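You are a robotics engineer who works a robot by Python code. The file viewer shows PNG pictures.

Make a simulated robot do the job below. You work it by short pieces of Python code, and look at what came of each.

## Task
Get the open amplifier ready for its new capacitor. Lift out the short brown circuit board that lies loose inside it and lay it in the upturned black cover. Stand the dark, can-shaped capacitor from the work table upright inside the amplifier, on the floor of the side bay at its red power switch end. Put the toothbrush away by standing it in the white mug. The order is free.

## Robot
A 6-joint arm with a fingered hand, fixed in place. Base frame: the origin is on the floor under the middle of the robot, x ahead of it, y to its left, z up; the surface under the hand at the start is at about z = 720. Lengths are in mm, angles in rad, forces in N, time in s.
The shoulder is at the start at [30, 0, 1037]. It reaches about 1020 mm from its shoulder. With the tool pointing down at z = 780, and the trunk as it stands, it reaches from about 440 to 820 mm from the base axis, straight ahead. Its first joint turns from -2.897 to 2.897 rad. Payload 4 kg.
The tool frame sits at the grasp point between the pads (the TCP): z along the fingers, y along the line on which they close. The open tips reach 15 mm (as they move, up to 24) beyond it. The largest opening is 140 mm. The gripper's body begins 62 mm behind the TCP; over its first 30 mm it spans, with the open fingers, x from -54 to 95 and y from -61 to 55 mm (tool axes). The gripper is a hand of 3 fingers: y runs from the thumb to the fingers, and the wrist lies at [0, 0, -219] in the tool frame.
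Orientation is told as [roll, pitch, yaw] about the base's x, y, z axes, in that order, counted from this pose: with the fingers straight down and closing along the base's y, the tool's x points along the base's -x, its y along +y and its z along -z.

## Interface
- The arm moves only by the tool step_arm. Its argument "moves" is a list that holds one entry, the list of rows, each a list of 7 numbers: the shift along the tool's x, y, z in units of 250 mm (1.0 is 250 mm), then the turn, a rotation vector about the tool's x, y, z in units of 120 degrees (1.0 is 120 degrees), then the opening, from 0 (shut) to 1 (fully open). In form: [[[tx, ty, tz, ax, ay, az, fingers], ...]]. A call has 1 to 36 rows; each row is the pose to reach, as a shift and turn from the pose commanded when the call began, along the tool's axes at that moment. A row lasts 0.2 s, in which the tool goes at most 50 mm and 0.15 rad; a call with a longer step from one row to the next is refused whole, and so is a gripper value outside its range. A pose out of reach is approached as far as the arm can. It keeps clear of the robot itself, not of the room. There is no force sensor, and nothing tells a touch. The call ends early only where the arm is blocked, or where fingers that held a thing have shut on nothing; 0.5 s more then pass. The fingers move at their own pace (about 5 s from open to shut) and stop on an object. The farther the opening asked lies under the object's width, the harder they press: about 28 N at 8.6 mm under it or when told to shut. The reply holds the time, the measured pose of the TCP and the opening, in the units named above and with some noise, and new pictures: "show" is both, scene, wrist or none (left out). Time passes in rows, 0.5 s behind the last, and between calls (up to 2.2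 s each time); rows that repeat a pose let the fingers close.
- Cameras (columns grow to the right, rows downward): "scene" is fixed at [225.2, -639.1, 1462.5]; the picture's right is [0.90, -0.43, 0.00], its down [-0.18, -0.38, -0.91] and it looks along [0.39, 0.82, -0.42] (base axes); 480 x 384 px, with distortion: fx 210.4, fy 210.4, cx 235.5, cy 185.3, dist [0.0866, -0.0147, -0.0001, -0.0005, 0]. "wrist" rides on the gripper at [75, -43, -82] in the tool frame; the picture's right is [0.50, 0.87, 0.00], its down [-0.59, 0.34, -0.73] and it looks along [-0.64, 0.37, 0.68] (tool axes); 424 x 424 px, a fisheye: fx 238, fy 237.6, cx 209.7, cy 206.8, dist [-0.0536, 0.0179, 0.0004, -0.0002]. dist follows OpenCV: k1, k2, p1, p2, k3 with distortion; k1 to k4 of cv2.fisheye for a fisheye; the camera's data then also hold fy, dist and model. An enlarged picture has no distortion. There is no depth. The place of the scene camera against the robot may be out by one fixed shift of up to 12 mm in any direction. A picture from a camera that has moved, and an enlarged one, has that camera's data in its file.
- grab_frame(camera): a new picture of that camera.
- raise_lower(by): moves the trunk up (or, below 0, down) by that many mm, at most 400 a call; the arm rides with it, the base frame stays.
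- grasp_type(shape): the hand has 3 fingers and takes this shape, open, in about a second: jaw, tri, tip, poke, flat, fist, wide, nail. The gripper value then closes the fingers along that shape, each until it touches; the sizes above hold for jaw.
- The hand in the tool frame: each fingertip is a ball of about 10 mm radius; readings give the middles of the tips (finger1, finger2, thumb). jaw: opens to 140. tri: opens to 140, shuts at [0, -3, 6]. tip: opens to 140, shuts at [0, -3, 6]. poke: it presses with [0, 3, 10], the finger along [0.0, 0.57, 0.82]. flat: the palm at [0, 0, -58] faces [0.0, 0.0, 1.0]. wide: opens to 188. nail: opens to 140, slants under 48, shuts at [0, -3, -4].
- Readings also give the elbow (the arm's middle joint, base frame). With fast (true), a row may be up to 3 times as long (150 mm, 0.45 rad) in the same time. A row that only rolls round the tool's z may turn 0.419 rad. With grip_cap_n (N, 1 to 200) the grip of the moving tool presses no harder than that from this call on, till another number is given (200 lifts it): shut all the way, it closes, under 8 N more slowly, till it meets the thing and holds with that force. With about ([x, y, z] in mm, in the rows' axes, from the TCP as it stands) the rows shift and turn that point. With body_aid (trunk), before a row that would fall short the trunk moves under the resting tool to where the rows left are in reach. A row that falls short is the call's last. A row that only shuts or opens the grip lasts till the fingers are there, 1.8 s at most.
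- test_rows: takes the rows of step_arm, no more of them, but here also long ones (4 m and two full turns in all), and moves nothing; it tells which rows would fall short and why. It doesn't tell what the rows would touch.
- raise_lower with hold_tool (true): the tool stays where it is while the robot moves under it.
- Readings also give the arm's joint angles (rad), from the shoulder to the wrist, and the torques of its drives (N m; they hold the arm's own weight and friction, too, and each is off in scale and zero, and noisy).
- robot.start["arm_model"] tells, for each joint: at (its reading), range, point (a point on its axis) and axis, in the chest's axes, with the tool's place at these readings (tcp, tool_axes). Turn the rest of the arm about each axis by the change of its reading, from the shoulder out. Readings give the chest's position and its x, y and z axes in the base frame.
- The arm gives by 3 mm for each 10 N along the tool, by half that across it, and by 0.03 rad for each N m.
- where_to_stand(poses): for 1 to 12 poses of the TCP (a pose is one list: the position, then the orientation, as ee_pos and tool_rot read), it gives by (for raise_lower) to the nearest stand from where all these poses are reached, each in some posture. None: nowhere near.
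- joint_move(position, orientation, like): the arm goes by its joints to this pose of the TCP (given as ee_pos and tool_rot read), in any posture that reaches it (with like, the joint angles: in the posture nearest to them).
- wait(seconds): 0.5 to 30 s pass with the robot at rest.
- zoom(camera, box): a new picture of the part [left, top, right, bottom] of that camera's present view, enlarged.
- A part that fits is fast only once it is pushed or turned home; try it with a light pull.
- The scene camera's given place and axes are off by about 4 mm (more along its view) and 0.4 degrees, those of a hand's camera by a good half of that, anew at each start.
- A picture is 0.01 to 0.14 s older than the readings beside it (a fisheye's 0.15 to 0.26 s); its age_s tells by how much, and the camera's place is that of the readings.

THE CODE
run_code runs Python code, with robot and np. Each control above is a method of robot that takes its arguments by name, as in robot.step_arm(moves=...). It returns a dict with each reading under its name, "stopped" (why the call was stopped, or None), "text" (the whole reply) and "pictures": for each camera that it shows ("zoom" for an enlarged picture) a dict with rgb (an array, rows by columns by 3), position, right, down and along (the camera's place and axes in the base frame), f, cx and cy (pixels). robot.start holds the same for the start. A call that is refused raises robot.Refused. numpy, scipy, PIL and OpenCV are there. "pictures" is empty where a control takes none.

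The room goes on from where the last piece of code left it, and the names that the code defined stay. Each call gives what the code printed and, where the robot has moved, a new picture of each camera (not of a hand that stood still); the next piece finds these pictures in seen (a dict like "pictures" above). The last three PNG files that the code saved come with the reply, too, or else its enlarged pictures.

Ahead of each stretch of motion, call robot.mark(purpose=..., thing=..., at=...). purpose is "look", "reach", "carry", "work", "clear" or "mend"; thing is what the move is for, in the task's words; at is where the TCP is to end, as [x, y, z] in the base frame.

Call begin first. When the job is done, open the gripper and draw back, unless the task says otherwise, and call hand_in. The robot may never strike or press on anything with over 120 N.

Request:
begin()

```text
The code runs in /workdir/runs/start0.
time: 0.0
ee_pos: [271.7, 389.5, 1064.8]
tool_rot: [0.001, 0.0, -0.001]
grip_width: 140.0
shape: jaw
fingertips: [[70.1, 40.7, 6.0], [-69.9, 40.4, 6.9], [1.1, -79.6, 6.0]]
joint angles: [-1.014, 0.115, 0.0, 1.915, 0.0, 1.571, -0.557]
joint torques: [-1.4, -12.81, 0.69, -11.17, -0.12, 0.16, -0.03]
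elbow: [50.1, 32.1, 1398.5]
trunk travel left (down, up): [-36.0, 554.0]
chest position: [-0.1, 0.2, 1036.6]
chest axes: [[1.0, -0.0002, -0.0001], [0.0002, 1.0, -0.0002], [0.0001, 0.0002, 1.0]]
at 0 s; pictures: scene, wrist
```

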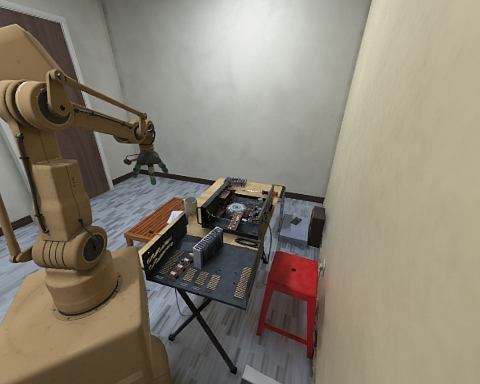

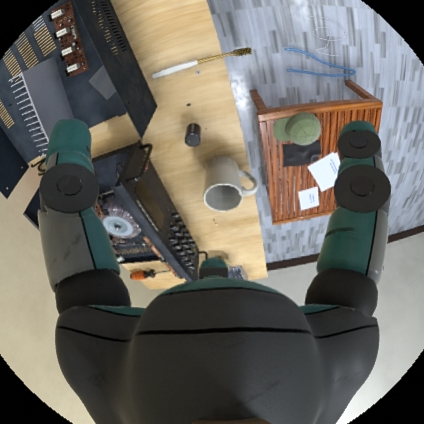

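```python
import json
from PIL import Image
print({k:(v if k not in('pictures',) else None) for k,v in robot.start.items()})
for c,p in robot.start['pictures'].items():
    print(c,{k:v for k,v in p.items() if k!='rgb'})
z1=robot.zoom(camera='scene',box=[130,160,310,310])
print(z1['text'])
print({k:(v if k!='rgb' else v.shape) for k,v in z1['pictures']['zoom'].items()})
z2=robot.zoom(camera='scene',box=[190,170,285,246])
z3=robot.zoom(camera='scene',box=[140,215,260,310])
```

```text
{'stopped': None, 'text': 'time: 0.0\nee_pos: [271.7, 389.5, 1064.8]\ntool_rot: [0.001, 0.0, -0.001]\ngrip_width: 140.0\nshape: jaw\nfingertips: [[70.1, 40.7, 6.0], [-69.9, 40.4, 6.9], [1.1, -79.6, 6.0]]\njoint angles: [-1.014, 0.115, 0.0, 1.915, 0.0, 1.571, -0.557]\njoint torques: [-1.4, -12.81, 0.69, -11.17, -0.12, 0.16, -0.03]\nelbow: [50.1, 32.1, 1398.5]\ntrunk travel left (down, up): [-36.0, 554.0]\nchest position: [-0.1, 0.2, 1036.6]\nchest axes: [[1.0, -0.0002, -0.0001], [0.0002, 1.0, -0.0002], [0.0001, 0.0002, 1.0]]', 'time': 0.0, 'ee_pos': [271.7, 389.5, 1064.8], 'tool_rot': [0.001, 0.0, -0.001], 'grip_width': 140.0, 'shape': 'jaw', 'fingertips': [[70.1, 40.7, 6.0], [-69.9, 40.4, 6.9], [1.1, -79.6, 6.0]], 'joint angles': [-1.014, 0.115, 0.0, 1.915, 0.0, 1.571, -0.557], 'joint torques': [-1.4, -12.81, 0.69, -11.17, -0.12, 0.16, -0.03], 'elbow': [50.1, 32.1, 1398.5], 'trunk travel left (down, up)': [-36.0, 554.0], 'chest position': [-0.1, 0.2, 1036.6], 'chest axes': [[1.0, -0.0002, -0.0001], [0.0002, 1.0, -0.0002], [0.0001, 0.0002, 1.0]], 'pictures': None, 'arm_model': {'at': [-1.01404, 0.11467, 0.0, 1.91463, 0.0, 1.5708, -0.55659], 'range': [[-2.86234, 2.86234], [-0.90757, 1.46608], [0.0, 0.0], [0.48869, 2.9147], [-2.86234, 2.86234], [-2.00713, 2.00713], [-3.00197, 3.00197]], 'point':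 [[29.9, -0.2, -165.4], [29.9, -0.2, 0.2], [36.5, 10.4, 108.7], [51.8, 35.1, 361.9], [219.0, 303.6, 248.7], [271.9, 388.5, 248.7], [271.9, 388.5, 183.7]], 'axis': [[0.0001, 0.0002, -1.0], [0.0, 0.0, 0.0], [0.0, 0.0, 0.0], [0.0, 0.0, 0.0], [0.5285, 0.8489, 0.0002], [-0.8489, 0.5285, 0.0], [0.0001, 0.0001, -1.0]], 'slides': [False, False, False, False, False, False, False], 'tcp': [271.9, 388.6, 29.6], 'tool_axes': [[-1.0, 0.0003, -0.0001], [0.0003, 1.0, 0.0001], [0.0001, 0.0001, -1.0]]}}
scene {'position': array([ 225.2, -639.1, 1462.5]), 'right': array([ 0.9034, -0.4289,  0.    ]), 'down': array([-0.1782, -0.3755, -0.9095]), 'along': array([ 0.3901,  0.8217, -0.4156]), 'f': 210.4, 'cx': 235.5, 'cy': 185.3, 'fy': 210.4, 'dist': array([ 0.0866, -0.0147, -0.0001, -0.0005,  0.    ]), 'model': 'radial', 'age_s': 0.056}
wrist {'position': array([ 197.7,  345.2, 1148.2]), 'right': array([-4.996e-01,  8.663e-01,  3.000e-04]), 'down': array([0.588 , 0.339 , 0.7344]), 'along': array([ 0.6362,  0.3671, -0.6787]), 'f': 238.0, 'cx': 209.7, 'cy': 206.8, 'fy': 237.6, 'dist': array([-0.0536,  0.0179,  0.0004, -0.0002]), 'model': 'fisheye', 'age_s': 0.207}
2.62 times; it has an f, cx and cy of its own
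{'position': array([ 225.2, -639.1, 1462.5]), 'right': array([ 0.9034, -0.4289,  0.    ]), 'down': array([-0.1782, -0.3755, -0.9095]), 'along': array([ 0.3901,  0.8217, -0.4156]), 'f': 551.0, 'cx': 278.7, 'cy': 66.1, 'age_s': 0.056, 'rgb': (384, 480, 3)}
at 0 s; pictures: 002_zoom.png, 003_zoom.png, 004_zoom.png
```

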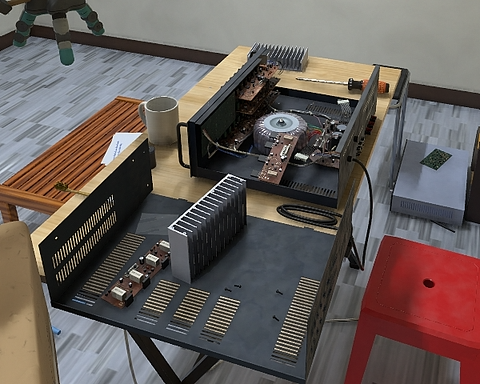

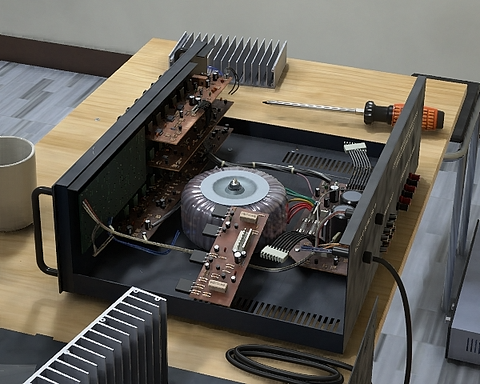

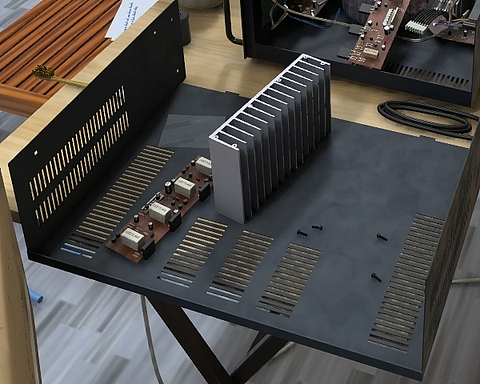

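```python
w1=robot.zoom(camera='wrist',box=[130,20,280,170])
w2=robot.zoom(camera='wrist',box=[80,130,240,290])
w3=robot.zoom(camera='wrist',box=[0,0,170,200])
for w in (w1,w2,w3): print({k:(v if k!='rgb' else v.shape) for k,v in w['pictures']['zoom'].items()})
```

```text
{'position': array([ 197.7,  345.2, 1148.2]), 'right': array([-4.996e-01,  8.663e-01,  3.000e-04]), 'down': array([0.588 , 0.339 , 0.7344]), 'along': array([ 0.6362,  0.3671, -0.6787]), 'f': 441.4, 'cx': 225.5, 'cy': 492.8, 'age_s': 0.207, 'rgb': (424, 424, 3)}
{'position': array([ 197.7,  345.2, 1148.2]), 'right': array([-4.996e-01,  8.663e-01,  3.000e-04]), 'down': array([0.588 , 0.339 , 0.7344]), 'along': array([ 0.6362,  0.3671, -0.6787]), 'f': 526.5, 'cx': 348.5, 'cy': 202.4, 'age_s': 0.207, 'rgb': (424, 424, 3)}
{'position': array([ 197.7,  345.2, 1148.2]), 'right': array([-4.996e-01,  8.663e-01,  3.000e-04]), 'down': array([0.588 , 0.339 , 0.7344]), 'along': array([ 0.6362,  0.3671, -0.6787]), 'f': 200.4, 'cx': 429.5, 'cy': 429.5, 'age_s': 0.207, 'rgb': (424, 424, 3)}
at 0 s; pictures: 005_zoom.png, 006_zoom.png, 007_zoom.png
```

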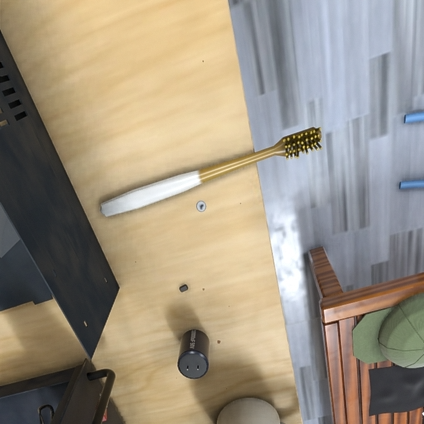

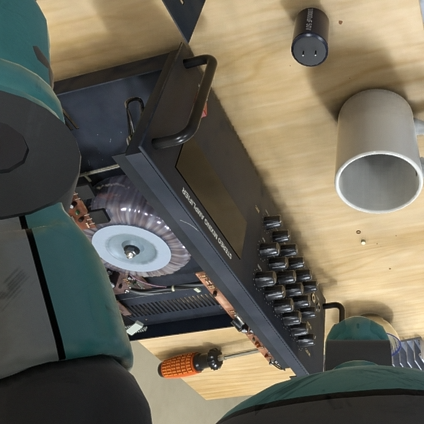

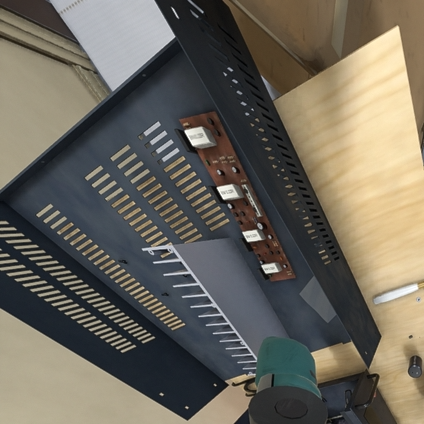

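```python
import cv2
from scipy.spatial.transform import Rotation as Rot
def ray(p,u,v):
    f=p['f'];fy=p.get('fy',f)
    K=np.array([[f,0,p['cx']],[0,fy,p['cy']],[0,0,1.]])
    pt=np.array([[[u,v]]],float)
    m=p.get('model')
    if m=='fisheye': x,y=cv2.fisheye.undistortPoints(pt,K,np.array(p['dist'],float))[0,0]
    elif m=='radial': x,y=cv2.undistortPoints(pt,K,np.array(p['dist'],float))[0,0]
    else: x,y=(u-p['cx'])/f,(v-p['cy'])/fy
    d=x*np.array(p['right'])+y*np.array(p['down'])+np.array(p['along'])
    return np.array(p['position'],float),d/np.linalg.norm(d)
def onz(p,u,v,z):
    o,d=ray(p,u,v);return o+d*(z-o[2])/d[2]
def proj(p,P):
    P=np.atleast_2d(np.array(P,float));Q=P-np.array(p['position'])
    X=Q@np.array(p['right']);Y=Q@np.array(p['down']);Z=Q@np.array(p['along'])
    f=p['f'];fy=p.get('fy',f);m=p.get('model')
    if m=='fisheye':
        r=np.hypot(X,Y);th=np.arctan2(r,Z);k=p['dist']
        td=th*(1+k[0]*th**2+k[1]*th**4+k[2]*th**6+k[3]*th**8)
        x=td*X/np.maximum(r,1e-9);y=td*Y/np.maximum(r,1e-9)
    else:
        Z=np.where(Z<1,1,Z);x=X/Z;y=Y/Z
        if m=='radial':
            k1,k2,p1,p2,k3=p['dist'];r2=x*x+y*y;s=1+k1*r2+k2*r2**2+k3*r2**3
            x,y=x*s+2*p1*x*y+p2*(r2+2*x*x),y*s+p1*(r2+2*y*y)+2*p2*x*y
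    return np.stack([f*x+p['cx'],fy*y+p['cy']],1)
def tri(*obs):
    A=np.zeros((3,3));b=np.zeros(3);R=[]
    for p,u,v in obs:
        o,d=ray(p,u,v);M=np.eye(3)-np.outer(d,d);A+=M;b+=M@o;R.append((o,M))
    P=np.linalg.solve(A,b)
    return P.round(1),[round(float(np.linalg.norm(M@(P-o))),1) for o,M in R]
def topview(p,z,x0,x1,y0,y1,s=1.0,grid=50):
    # picture: right = +x, up = +y
    xs=np.arange(x0,x1,1/s);ys=np.arange(y1,y0,-1/s)
    X,Y=np.meshgrid(xs,ys);P=np.stack([X.ravel(),Y.ravel(),np.full(X.size,z)],1)
    uv=proj(p,P).astype(np.float32)
    im=cv2.remap(np.ascontiguousarray(p['rgb']),uv[:,0].reshape(X.shape),uv[:,1].reshape(X.shape),cv2.INTER_CUBIC)
    if grid:
        ov=im.copy()
        for x in np.arange(np.ceil(x0/grid)*grid,x1,grid):
            cv2.line(ov,(int((x-x0)*s),0),(int((x-x0)*s),im.shape[0]),(0,255,255),1)
        for y in np.arange(np.ceil(y0/grid)*grid,y1,grid):
            cv2.line(ov,(0,int((y1-y)*s)),(im.shape[1],int((y1-y)*s)),(0,255,255),1)
        im=cv2.addWeighted(ov,0.3,im,0.7,0)
        for x in np.arange(np.ceil(x0/grid)*grid,x1,grid): cv2.putText(im,str(int(x)),(int((x-x0)*s)+2,12),0,0.4,(255,0,0),1)
        for y in np.arange(np.ceil(y0/grid)*grid,y1,grid): cv2.putText(im,str(int(y)),(2,int((y1-y)*s)-2),0,0.4,(255,0,0),1)
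    return im
def save(im,name,k=1):
    if k!=1: im=cv2.resize(im,None,fx=k,fy=k,interpolation=cv2.INTER_CUBIC)
    Image.fromarray(im).save(name)
def gridpic(p,name,k=2,step=50):
    im=cv2.resize(np.ascontiguousarray(p['rgb']),None,fx=k,fy=k,interpolation=cv2.INTER_CUBIC)
    h,w=p['rgb'].shape[:2]
    for x in range(0,w,step):
        X=int((x+.5)*k);cv2.line(im,(X,0),(X,8),(255,255,0),1);cv2.putText(im,str(x),(X+2,18),0,0.4,(255,0,0),1)
        for y in range(0,h,step): cv2.drawMarker(im,(X,int((y+.5)*k)),(0,255,255),cv2.MARKER_CROSS,5,1)
    for y in range(0,h,step):
        Y=int((y+.5)*k);cv2.putText(im,str(y),(2,Y-2),0,0.4,(255,0,0),1)
    Image.fromarray(im).save(name)
def Z(cam,box): return robot.zoom(camera=cam,box=box)['pictures']['zoom']
S0=robot.start['pictures']['scene'];W0=robot.start['pictures']['wrist']
z1,z2,z3,w1,w2,w3=[q['pictures']['zoom'] for q in (z1,z2,z3,w1,w2,w3)]
save(topview(W0,720,100,1100,-350,800,0.8),'tw.png')
save(topview(z1,720,100,1100,-350,800,0.8),'ts.png')
```

```text
at 0 s; pictures: tw.png, ts.png
```

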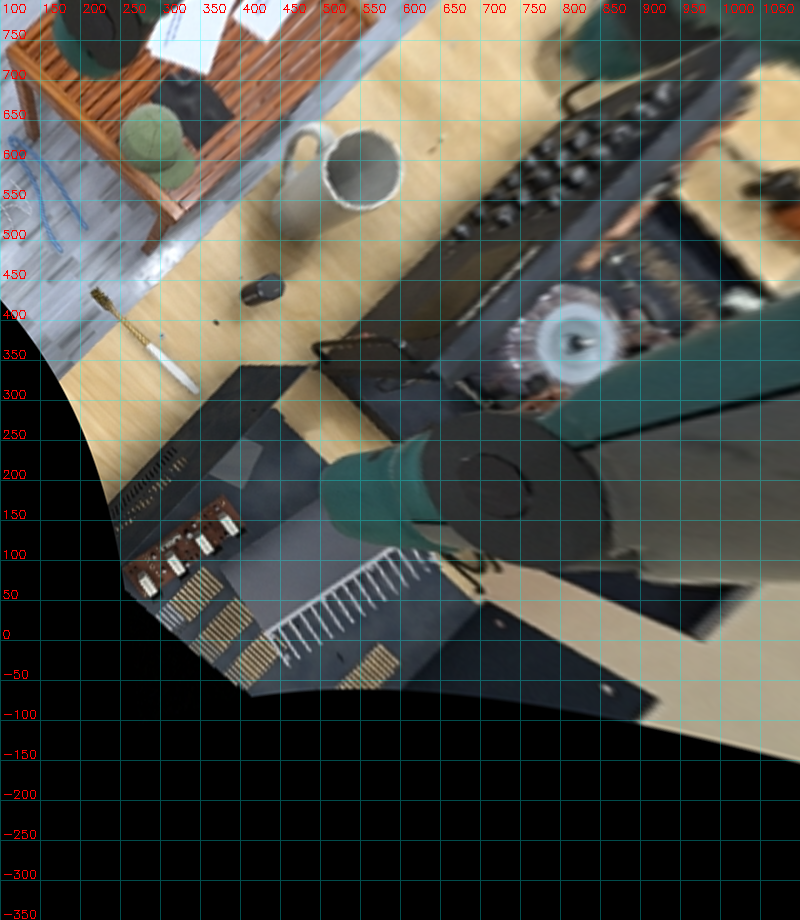

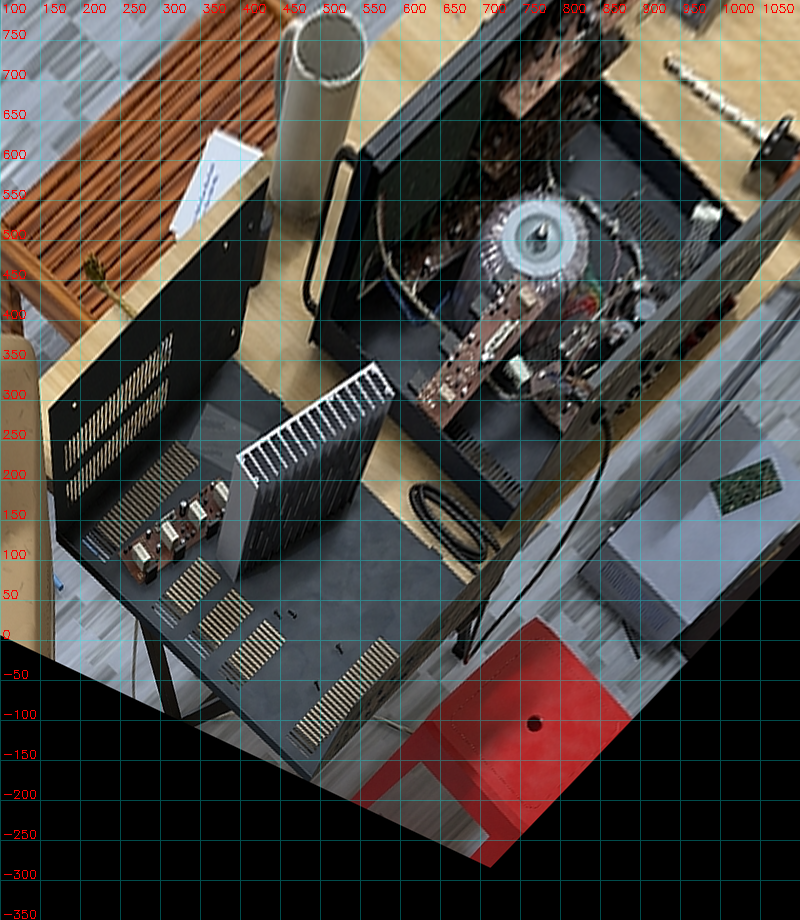

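```python
a1=Z('scene',[208,195,268,243]); gridpic(a1,'a1.png')
a2=Z('wrist',[170,110,220,160]); gridpic(a2,'a2.png')
a3=Z('wrist',[145,10,260,125]); gridpic(a3,'a3.png')
```

```text
at 0 s; pictures: a1.png, a2.png, a3.png
```

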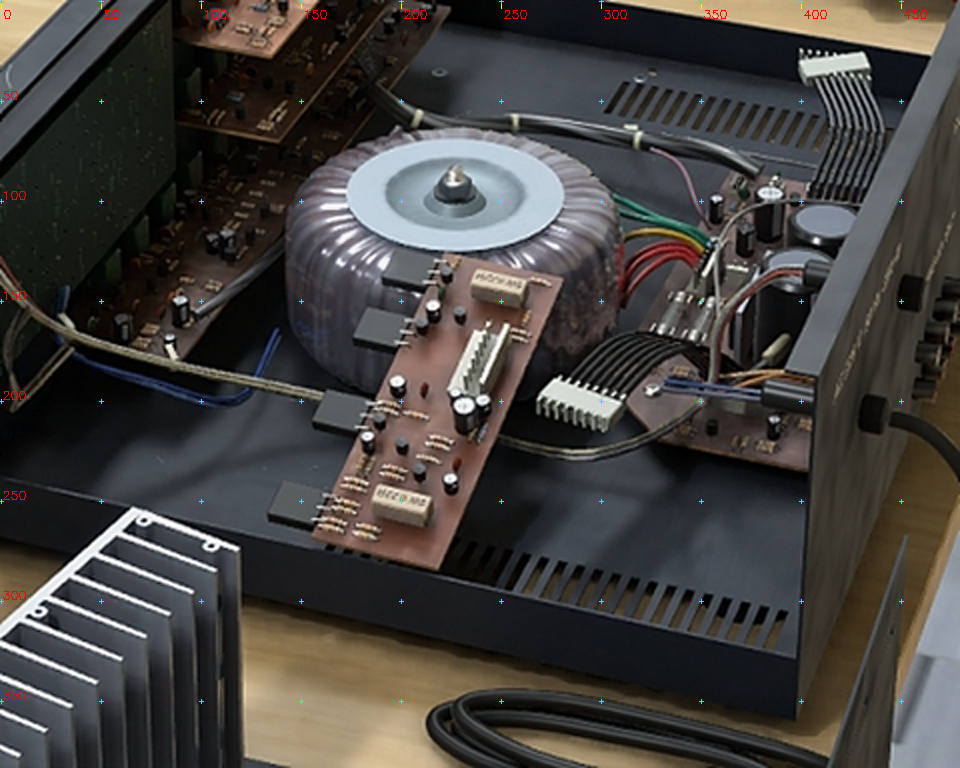

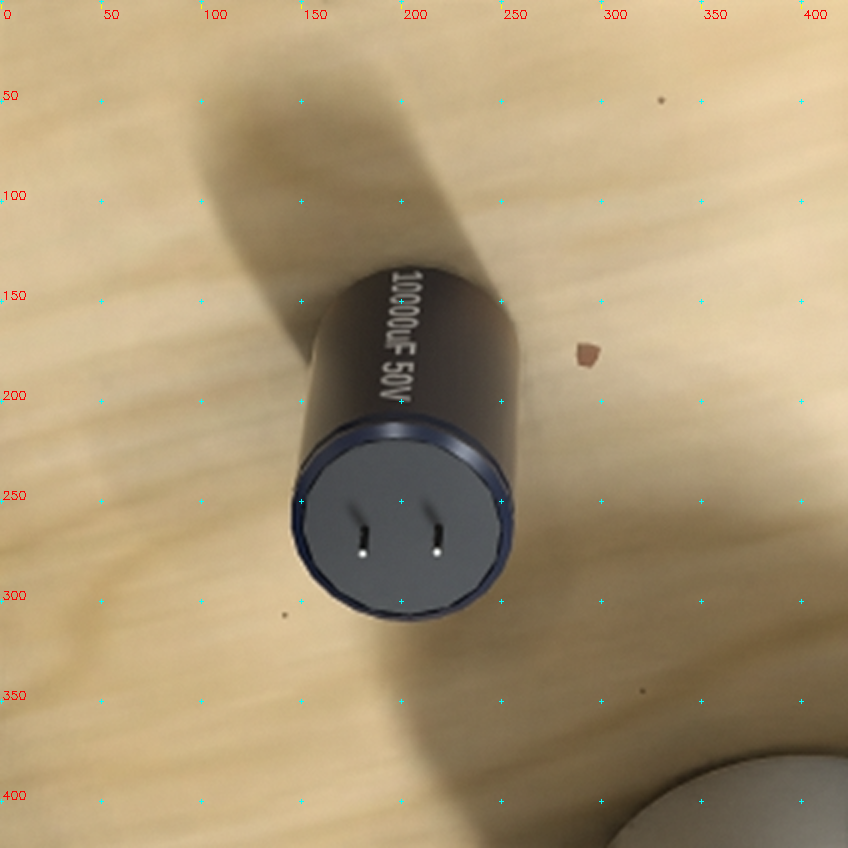

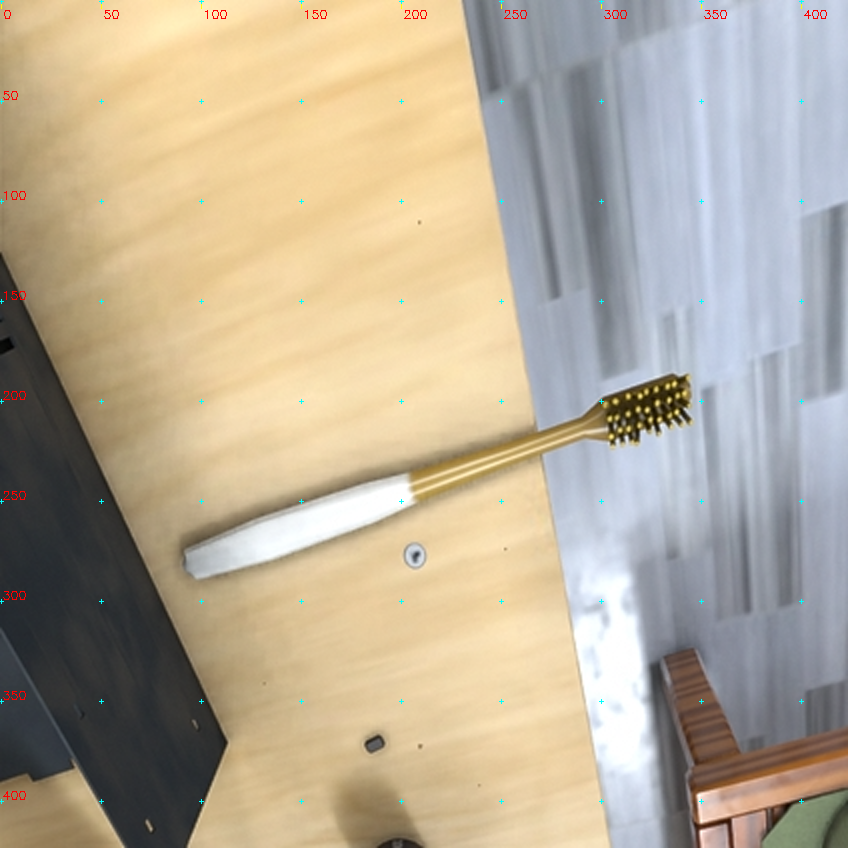

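```python
b1=Z('scene',[145,190,220,250]); gridpic(b1,'b1.png')
b2=Z('wrist',[185,140,270,225]); gridpic(b2,'b2.png')
b3=Z('wrist',[90,130,205,245]); gridpic(b3,'b3.png')
```

```text
at 0 s; pictures: b1.png, b2.png, b3.png
```

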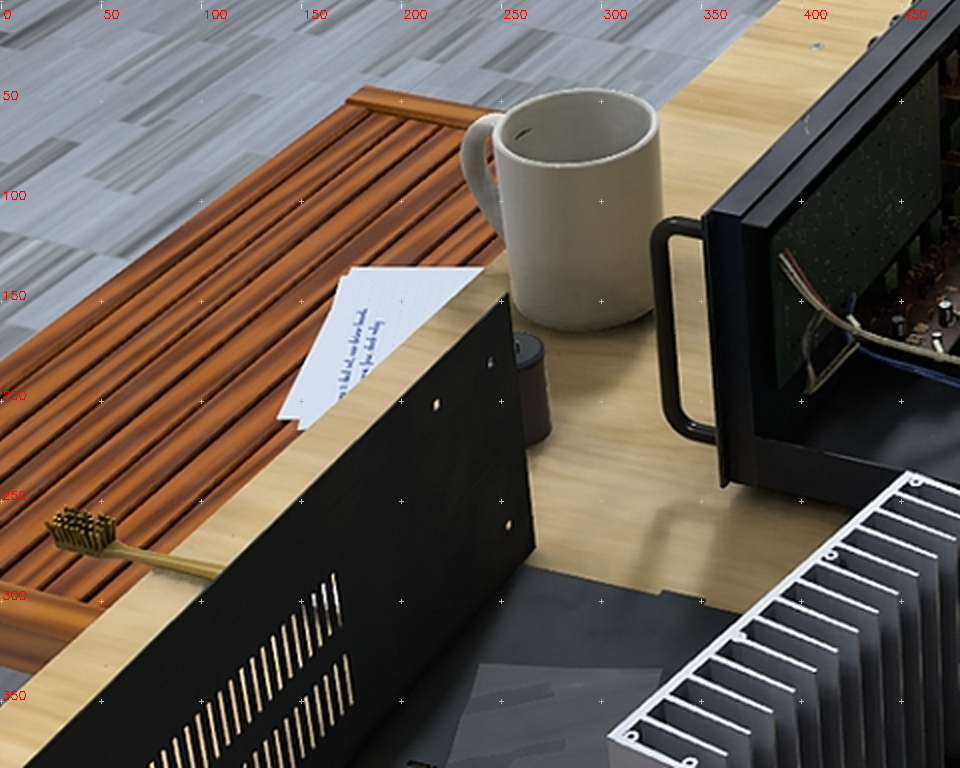

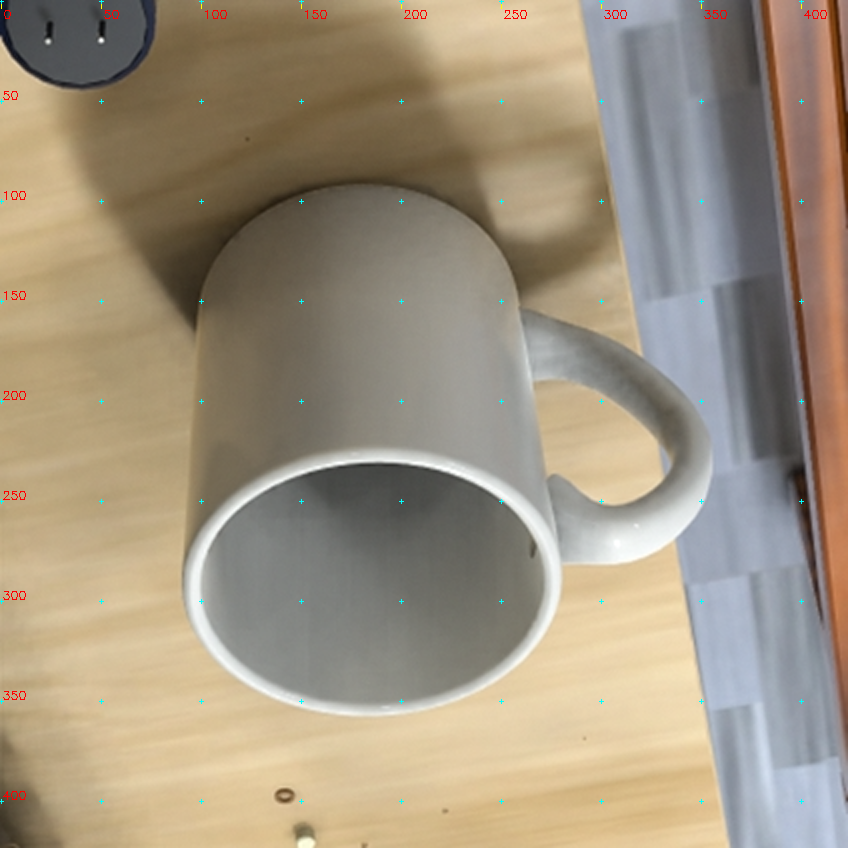

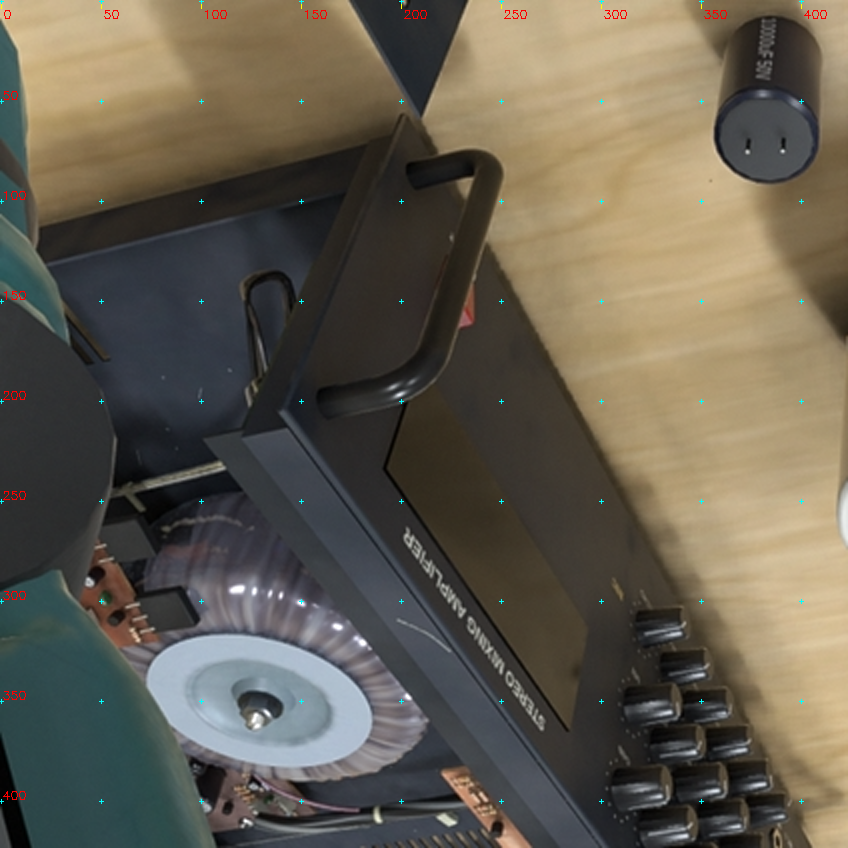

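```python
def g(p,X,Y,k=2): return (p,X/k-.5,Y/k-.5)
print('mug rim',tri(g(b1,576,128),g(b2,372,582)))
print('bolt top',tri(g(a1,456,170),g(b3,254,722)))
print('front top corner',tri(g(b1,702,216),g(b3,281,412)))
print('front bottom corner',tri(g(b1,722,487),g(b3,404,115)))
print('cover top corner',tri(g(b1,508,293),g(b3,421,118)))
print('cover bottom corner',tri(g(b1,535,547),g(a3,227,742)))
print('brush head',tri(g(b1,84,518),g(a3,650,410)))
print('board transistor corner',tri(g(a1,395,250),g(b3,200,624)), tri(g(a1,382,277),g(b3,183,589)))
print('board corner',tri(g(a1,447,254),g(b3,137,645)))
print('cap bottom', [onz(*g(a2,*q),720).round(1) for q in [(415,265),(310,360),(518,360)]])
for z in (760,765,770,775):print(z,'cap top', [onz(*g(a2,*q),z).round(1) for q in [(402,524),(292,520),(514,520)]])
print('brush',[onz(*g(a3,*q),726).round(1) for q in [(186,565),(412,487),(590,425),(690,398),(300,505),(312,541)]])
print('table edge',[onz(*g(a3,*q),720).round(1) for q in [(462,0),(540,445),(610,847)]])
print('mug base',[onz(*g(b2,*q),720).round(1) for q in [(362,183),(200,310),(520,310)]])
for z in (810,815,820):print(z,'mug top', [onz(*g(b2,*q),z).round(1) for q in [(372,447),(372,716),(182,585),(562,580)]])
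```

```text
mug rim (array([466.6, 529.7, 829. ]), [4.2, 4.2])
bolt top (array([708.2, 369.1, 811.8]), [4.7, 4.7])
front top corner (array([477.1, 340.7, 878.4]), [2.8, 2.8])
front bottom corner (array([477. , 340.8, 741.3]), [1.6, 1.6])
cover top corner (array([394.6, 345.6, 861. ]), [1.8, 1.8])
cover bottom corner (array([394.4, 345.3, 733.5]), [0.6, 0.6])
brush head (array([221.9, 423.6, 752.3]), [1.5, 1.5])
board transistor corner (array([669. , 339.2, 804.2]), [3.7, 3.7]) (array([659.2, 330. , 799.8]), [4.1, 4.1])
board corner (array([682.8, 322.1, 809.5]), [2.5, 2.5])
cap bottom [array([401.7, 426.5, 720. ]), array([422.3, 419.8, 720. ]), array([407.2, 446.1, 720. ])]
760 cap top [array([417. , 434.4, 760. ]), array([424., 421., 760.]), array([408.7, 447.5, 760. ])]
765 cap top [array([414.2, 433.2, 765. ]), array([421.1, 420. , 765. ]), array([406. , 446.1, 765. ])]
770 cap top [array([411.3, 432.1, 770. ]), array([418.2, 419.1, 770. ]), array([403.3, 444.8, 770. ])]
775 cap top [array([408.5, 430.9, 775. ]), array([415.2, 418.1, 775. ]), array([400.6, 443.5, 775. ])]
brush [array([344.7, 310.6, 726. ]), array([283. , 370.7, 726. ]), array([238.2, 414.1, 726. ]), array([216. , 438.4, 726. ]), array([307.2, 339.2, 726. ]), array([315. , 347.1, 726. ])]
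table edge [array([180.3, 332.2, 720. ]), array([251.8, 403.4, 720. ]), array([358.5, 509.3, 720. ])]
mug base [array([444.2, 518.5, 720. ]), array([494.2, 504.3, 720. ]), array([456. , 570.6, 720. ])]
810 mug top [array([444.8, 517.4, 810. ]), array([513.3, 560.9, 810. ]), array([498. , 503.3, 810. ]), array([456.4, 572.5, 810. ])]
815 mug top [array([441.1, 514.9, 815. ]), array([508.6, 557.7, 815. ]), array([493.5, 501. , 815. ]), array([452.5, 569.1, 815. ])]
820 mug top [array([437.5, 512.3, 820. ]), array([503.9, 554.5, 820. ]), array([489.1, 498.7, 820. ]), array([448.7, 565.8, 820. ])]
at 0 s; pictures: none, as the robot has not moved
```

```python
h1=Z('scene',[100,115,195,191]); gridpic(h1,'h1.png')
h2=Z('wrist',[20,100,140,220]); gridpic(h2,'h2.png')
h3=Z('wrist',[175,235,255,315]); gridpic(h3,'h3.png')
```

```text
at 0 s; pictures: h1.png, h2.png, h3.png
```

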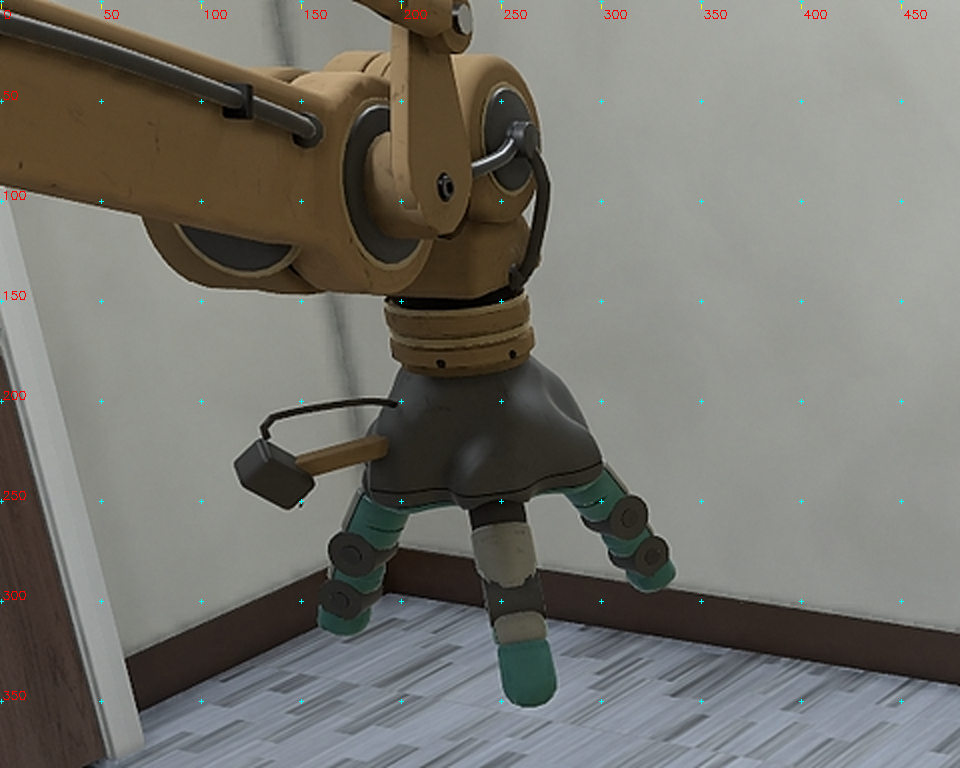

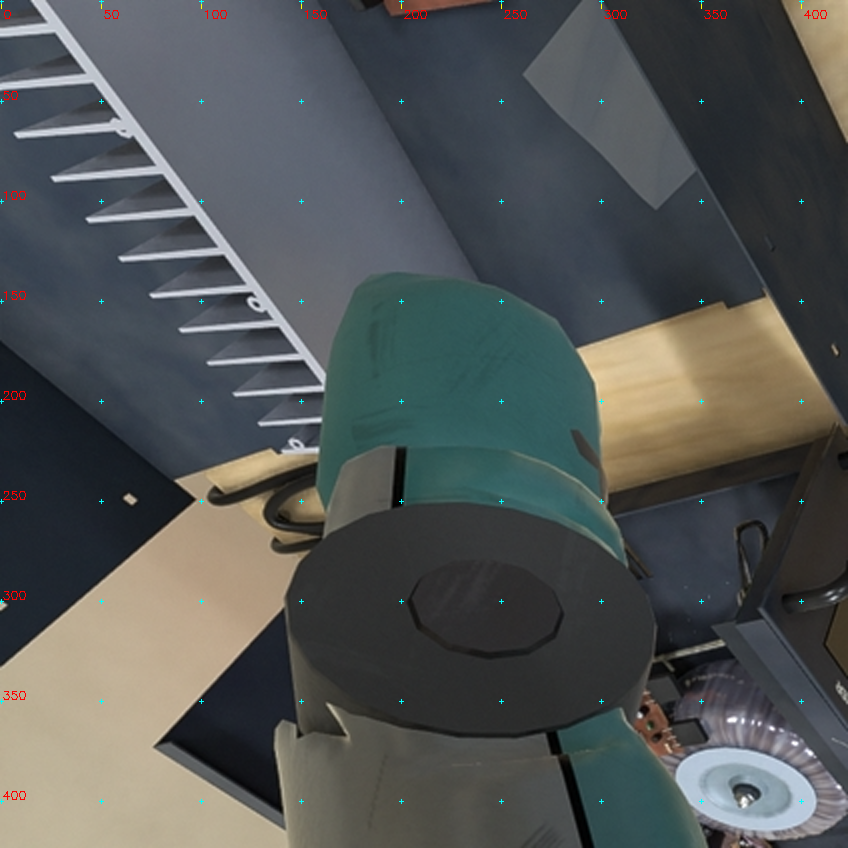

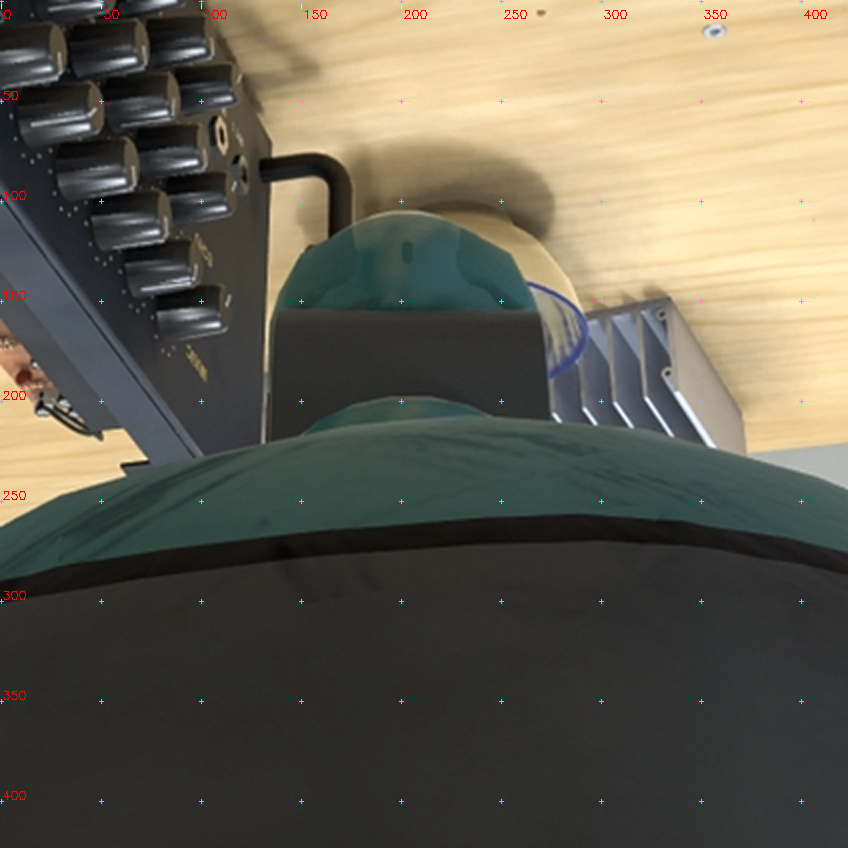

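```python
from scipy.spatial.transform import Slerp
from scipy.interpolate import CubicSpline, PchipInterpolator
R0=np.diag([-1.,1,-1])
def RofRPY(rpy): return Rot.from_euler('xyz',rpy).as_matrix()@R0
def RPY(R): return Rot.from_matrix(R@R0.T).as_euler('xyz')
def Ryaw(deg): return RofRPY([0,0,np.radians(deg)])
def Rside(az,dn):
    az,dn=np.radians([az,dn]);h=np.array([np.cos(az),np.sin(az),0]);up=np.array([0,0,1.])
    z=h*np.cos(dn)-up*np.sin(dn);x=h*np.sin(dn)+up*np.cos(dn)
    return np.stack([x,np.cross(z,x),z],1)
cmd={'p':np.array([271.8,389.0,1065.5]),'R':Ryaw(0),'g':1.0}
def torows(poses):
    rows=[]
    for p,R,gr in poses:
        t=cmd['R'].T@(np.array(p)-cmd['p'])/250
        a=Rot.from_matrix(cmd['R'].T@R).as_rotvec()/np.radians(120)
        rows.append([float(x) for x in (*t,*a,gr)])
    return rows
def path(way,vmax=36,wmax=0.11,nmin=2,smooth=0.0):
    # way: list of (p,R,g); a flowing path from the commanded pose through them, eased at both ends
    pts=[(cmd['p'],cmd['R'],cmd['g'])]+[(np.array(p,float),R,gr) for p,R,gr in way]
    s=[0]
    for a,b in zip(pts[:-1],pts[1:]):
        s.append(s[-1]+max(np.linalg.norm(b[0]-a[0])/vmax,Rot.from_matrix(a[1].T@b[1]).magnitude()/wmax,1e-3))
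    s=np.array(s);P=PchipInterpolator(s,np.array([q[0] for q in pts]))
    SL=Slerp(s,Rot.from_matrix([q[1] for q in pts]));G=[q[2] for q in pts]
    n=max(nmin,int(np.ceil(s[-1]))+1)
    while True:
        k=min(4,n/2);t=np.arange(n)+.5
        w=np.sin(np.pi/2*np.minimum(1,np.minimum(t,n-t)/k));ss=np.minimum(np.cumsum(w)/w.sum()*s[-1],s[-1])
        out=[(P(x),SL(x).as_matrix(),float(np.interp(x,s,G))) for x in ss]
        al=[pts[0]]+out
        if all(np.linalg.norm(b[0]-a[0])<=min(48,vmax*1.25) and Rot.from_matrix(a[1].T@b[1]).magnitude()<=min(.145,wmax*1.25) for a,b in zip(al[:-1],al[1:])): return out
        n+=1
last=None
def show(r):
    print('t',r['time'],'stopped',r['stopped'],'pos',r['ee_pos'],'rot',r['tool_rot'],'grip',r['grip_width'])
    print(' cmd',cmd['p'].round(1),RPY(cmd['R']).round(3),'tips',r['fingertips'])
    print(' q',r['joint angles'],'tau',r['joint torques'],'chest',r['chest position'])
def go(poses,**kw):
    global last
    assert len(poses)<=36,len(poses)
    r=robot.step_arm(moves=[torows(poses)],**kw);last=r
    cmd['p'],cmd['R'],cmd['g']=np.array(poses[-1][0],float),poses[-1][1],poses[-1][2]
    show(r)
    if r['stopped']: print(r['text'])
    return r
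def test(poses):
    r=robot.test_rows(moves=[torows(poses)]);print(len(poses),'rows:',r['text']);return r
def pose(p,R): return [float(x) for x in (*p,*RPY(R))]
for name,ps in dict(brush=[pose([255,397,728],Ryaw(-45))],mug=[pose([486,539,850],Rside(30,20)),pose([486,539,980],Rside(30,10))],
   board=[pose([660,275,780],Ryaw(45)),pose([660,275,780],Ryaw(-135))],cover=[pose([560,70,730],Ryaw(45)),pose([560,70,730],Ryaw(-135))],cap=[pose([411,432,760],Ryaw(0))]).items():
    print(name,robot.where_to_stand(poses=ps)['text'])
pp=path([([255,397,815],Ryaw(-45),0.25)],nmin=19);test(pp)
```

```text
brush by: 0.0
mug by: 0.0
board by: 0.0
cover by: 0.0
cap by: 0.0
19 rows: would fall short: row 4, 5, 6, 7, 8, 9, 10, 11, 12, 13, 14, 15, 16, 17, 18, 19 (row 4: the arm would meet the robot's body; short by 9.0 mm and 0.035 rad; another posture of the arm reaches the last pose; with body_aid the robot looks for a place from which the rows are in reach)
fingertips at the last pose, as now bent (base frame): [[234.0, 475.0, 810.0], [333.0, 376.0, 810.0], [199.0, 340.0, 810.0]]
at 0 s; pictures: scene, wrist
```

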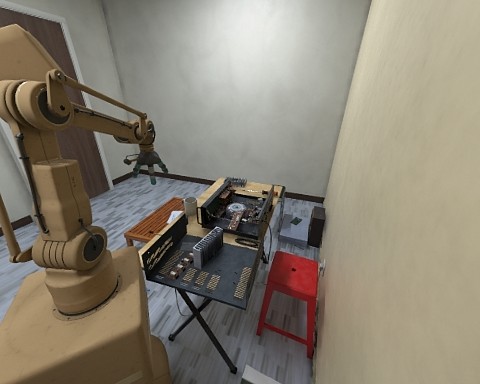

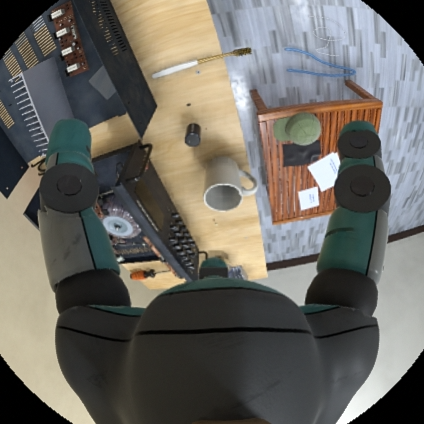

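```python
p0=cmd['p'].copy()
for name,way in [('down only',[(p0+[0,0,-250],Ryaw(0),1)]),('yaw-45 only',[(p0,Ryaw(-45),1)]),('yaw+45 only',[(p0,Ryaw(45),1)]),
  ('xy only',[([255,397,p0[2]],Ryaw(0),1)]),('down out',[([300,430,815],Ryaw(0),1)]),('down out yaw',[([300,430,815],Ryaw(-45),1)])]:
    print('--',name);test(path(way))
```

```text
-- down only
9 rows: would fall short: row 3, 4, 5, 6, 7, 8, 9 (row 3: the arm would meet the robot's body; short by 35.0 mm and 0.0 rad; another posture of the arm reaches the last pose; with body_aid the robot looks for a place from which the rows are in reach)
fingertips at the last pose, as now bent (base frame): [[202.0, 429.0, 810.0], [342.0, 429.0, 810.0], [272.0, 309.0, 810.0]]
-- yaw-45 only
9 rows: every row is in reach
fingertips at the last pose, as now bent (base frame): [[251.0, 467.0, 1060.0], [350.0, 368.0, 1060.0], [215.0, 332.0, 1060.0]]
-- yaw+45 only
9 rows: every row is in reach
fingertips at the last pose, as now bent (base frame): [[194.0, 368.0, 1060.0], [293.0, 467.0, 1060.0], [329.0, 332.0, 1060.0]]
-- xy only
2 rows: every row is in reach
fingertips at the last pose, as now bent (base frame): [[185.0, 437.0, 1060.0], [325.0, 437.0, 1060.0], [255.0, 317.0, 1060.0]]
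-- down out
9 rows: would fall short: row 2, 3, 4, 5, 6, 7, 8, 9 (row 2: the arm would meet the robot's body; short by 10.0 mm and 0.0 rad; another posture of the arm reaches the last pose; with body_aid the robot looks for a place from which the rows are in reach)
fingertips at the last pose, as now bent (base frame): [[230.0, 470.0, 810.0], [370.0, 470.0, 810.0], [300.0, 350.0, 810.0]]
-- down out yaw
9 rows: would fall short: row 2, 3, 4, 5, 6, 7, 8, 9 (row 2: the arm would meet the robot's body; short by 10.0 mm and 0.035 rad; another posture of the arm reaches the last pose; with body_aid the robot looks for a place from which the rows are in reach)
fingertips at the last pose, as now bent (base frame): [[279.0, 508.0, 810.0], [378.0, 409.0, 810.0], [244.0, 373.0, 810.0]]
at 0 s; pictures: scene, wrist
```

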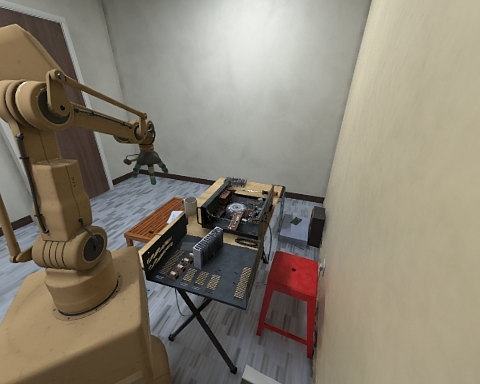

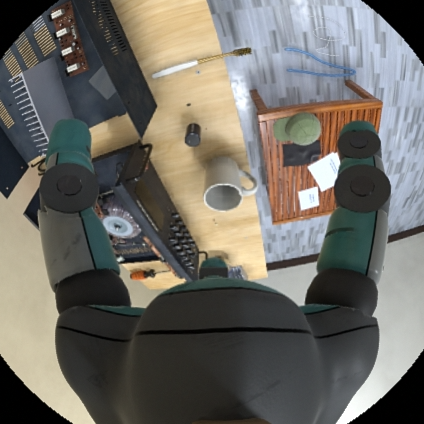

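```python
def t1(poses):
    r=robot.test_rows(moves=[torows(poses)]);return r['text'].split('\n')[0]
rad=np.array([0.5285,0.8489,0]);tan=np.array([0.8489,-0.5285,0]);up=np.array([0,0,1.])
for name,d in [('down5',-5*up),('up10',10*up),('out10',10*rad),('in5',-5*rad),('right10',10*tan),('left10',-10*tan),('outdown',10*rad-10*up),('out2down',10*rad-5*up),('rightdown',10*tan-5*up)]:
    print('--',name,t1([(p0+d*i,Ryaw(0),1) for i in range(1,25)]))
r=robot.test_rows(moves=[torows([([255,397,815],Ryaw(-45),1)])]);print({k:v for k,v in r.items() if k!='pictures'})
```

```text
-- down5 would fall short: row 7, 8, 9, 10, 11, 12, 13, 14, 15, 16, 17, 18, 19, 20, 21, 22, 23, 24 (row 7: the arm would meet the robot's body; short by 3.0 mm and 0.0 rad; the last pose is in reach with the trunk moved by 50.0 mm; with body_aid the robot looks for a place from which the rows are in reach)
-- up10 would fall short: row 13, 14, 15, 16, 17, 18, 19, 20, 21, 22, 23, 24 (row 13: the arm would meet the robot's body; short by 12.0 mm and 0.0 rad; the last pose is in reach with the trunk moved by 150.0 mm; with body_aid the robot looks for a place from which the rows are in reach)
-- out10 would fall short: row 2, 3, 4, 5, 6, 7, 8, 9, 10, 11, 12, 13, 14, 15, 16, 17, 18, 19, 20, 21, 22, 23, 24 (row 2: the arm would meet the robot's body; short by 8.0 mm and 0.0 rad; another posture of the arm reaches the last pose; with body_aid the robot looks for a place from which the rows are in reach)
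-- in5 every row is in reach
-- right10 every row is in reach
-- left10 would fall short: row 5, 6, 7, 8, 9, 10, 11, 12, 13, 14, 15, 16, 17, 18, 19, 20, 21, 22, 23, 24 (row 5: the arm would meet the robot's body; short by 9.0 mm and 0.0 rad; the last pose is in reach with the trunk moved by 300.0 mm; with body_aid the robot looks for a place from which the rows are in reach)
-- outdown would fall short: row 2, 3, 4, 5, 6, 7, 8, 9, 10, 11, 12, 13, 14, 15, 16, 17, 18, 19, 20, 21, 22, 23, 24 (row 2: the arm would meet the robot's body; short by 16.0 mm and 0.0 rad; another posture of the arm reaches the last pose; with body_aid the robot looks for a place from which the rows are in reach)
-- out2down would fall short: row 2, 3, 4, 5, 6, 7, 8, 9, 10, 11, 12, 13, 14, 15, 16, 17, 18, 19, 20, 21, 22, 23, 24 (row 2: the arm would meet the robot's body; short by 11.0 mm and 0.0 rad; another posture of the arm reaches the last pose; with body_aid the robot looks for a place from which the rows are in reach)
-- rightdown every row is in reach
{'stopped': None, 'text': "would fall short: row 1 (row 1: the arm would meet the robot's body; short by 220.0 mm and 0.698 rad; another posture of the arm reaches the last pose; with body_aid the robot looks for a place from which the rows are in reach)\nfingertips at the last pose, as now bent (base frame): [[234.0, 475.0, 810.0], [333.0, 376.0, 810.0], [199.0, 340.0, 810.0]]", 'would fall short': "row 1 (row 1: the arm would meet the robot's body; short by 220.0 mm and 0.698 rad; another posture of the arm reaches the last pose; with body_aid the robot looks for a place from which the rows are in reach)", 'fingertips at the last pose, as now bent (base frame)': [[234.0, 475.0, 810.0], [333.0, 376.0, 810.0], [199.0, 340.0, 810.0]]}
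at 0 s; pictures: scene, wrist
```

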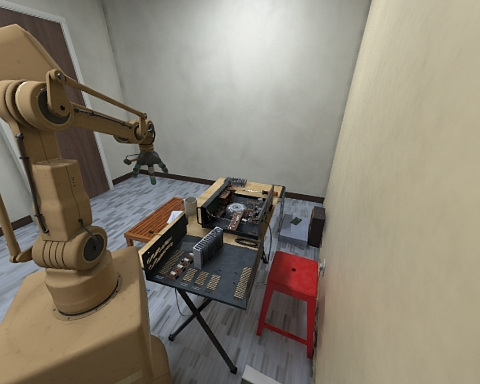

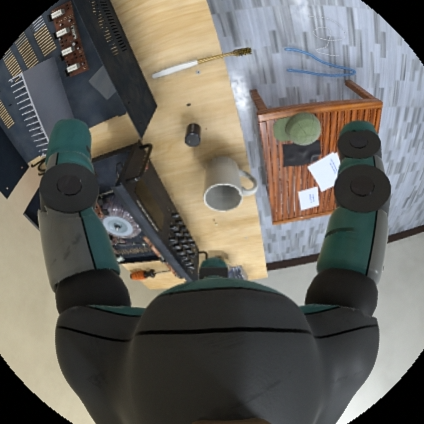

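```python
h4=Z('scene',[0,0,200,384]); gridpic(h4,'h4.png')
def pol(r,az,z): return np.array([30+r*np.cos(np.radians(az)),r*np.sin(np.radians(az)),z])
for r_,z_ in [(457,815),(457,730),(457,950),(570,780),(570,950),(690,950),(690,780)]:
    azs=list(range(20,82,2))
    ps=[(pol(457,20,1065),Ryaw(0),1)]+[(pol(r_,a,z_),Ryaw(0),1) for a in azs]
    print(r_,z_,t1(ps))
```

```text
457 815 every row is in reach
457 730 every row is in reach
457 950 would fall short: row 15, 16, 17, 18, 19, 20, 21, 22, 23, 24, 25, 26, 27, 28, 29, 30, 31, 32 (row 15: the arm would meet the robot's body; short by 8.0 mm and 0.0 rad; the last pose is in reach with the trunk moved by 150.0 mm; with body_aid the robot looks for a place from which the rows are in reach)
570 780 every row is in reach
570 950 every row is in reach
690 950 every row is in reach
690 780 every row is in reach
at 0 s; pictures: scene, wrist, h4.png
```

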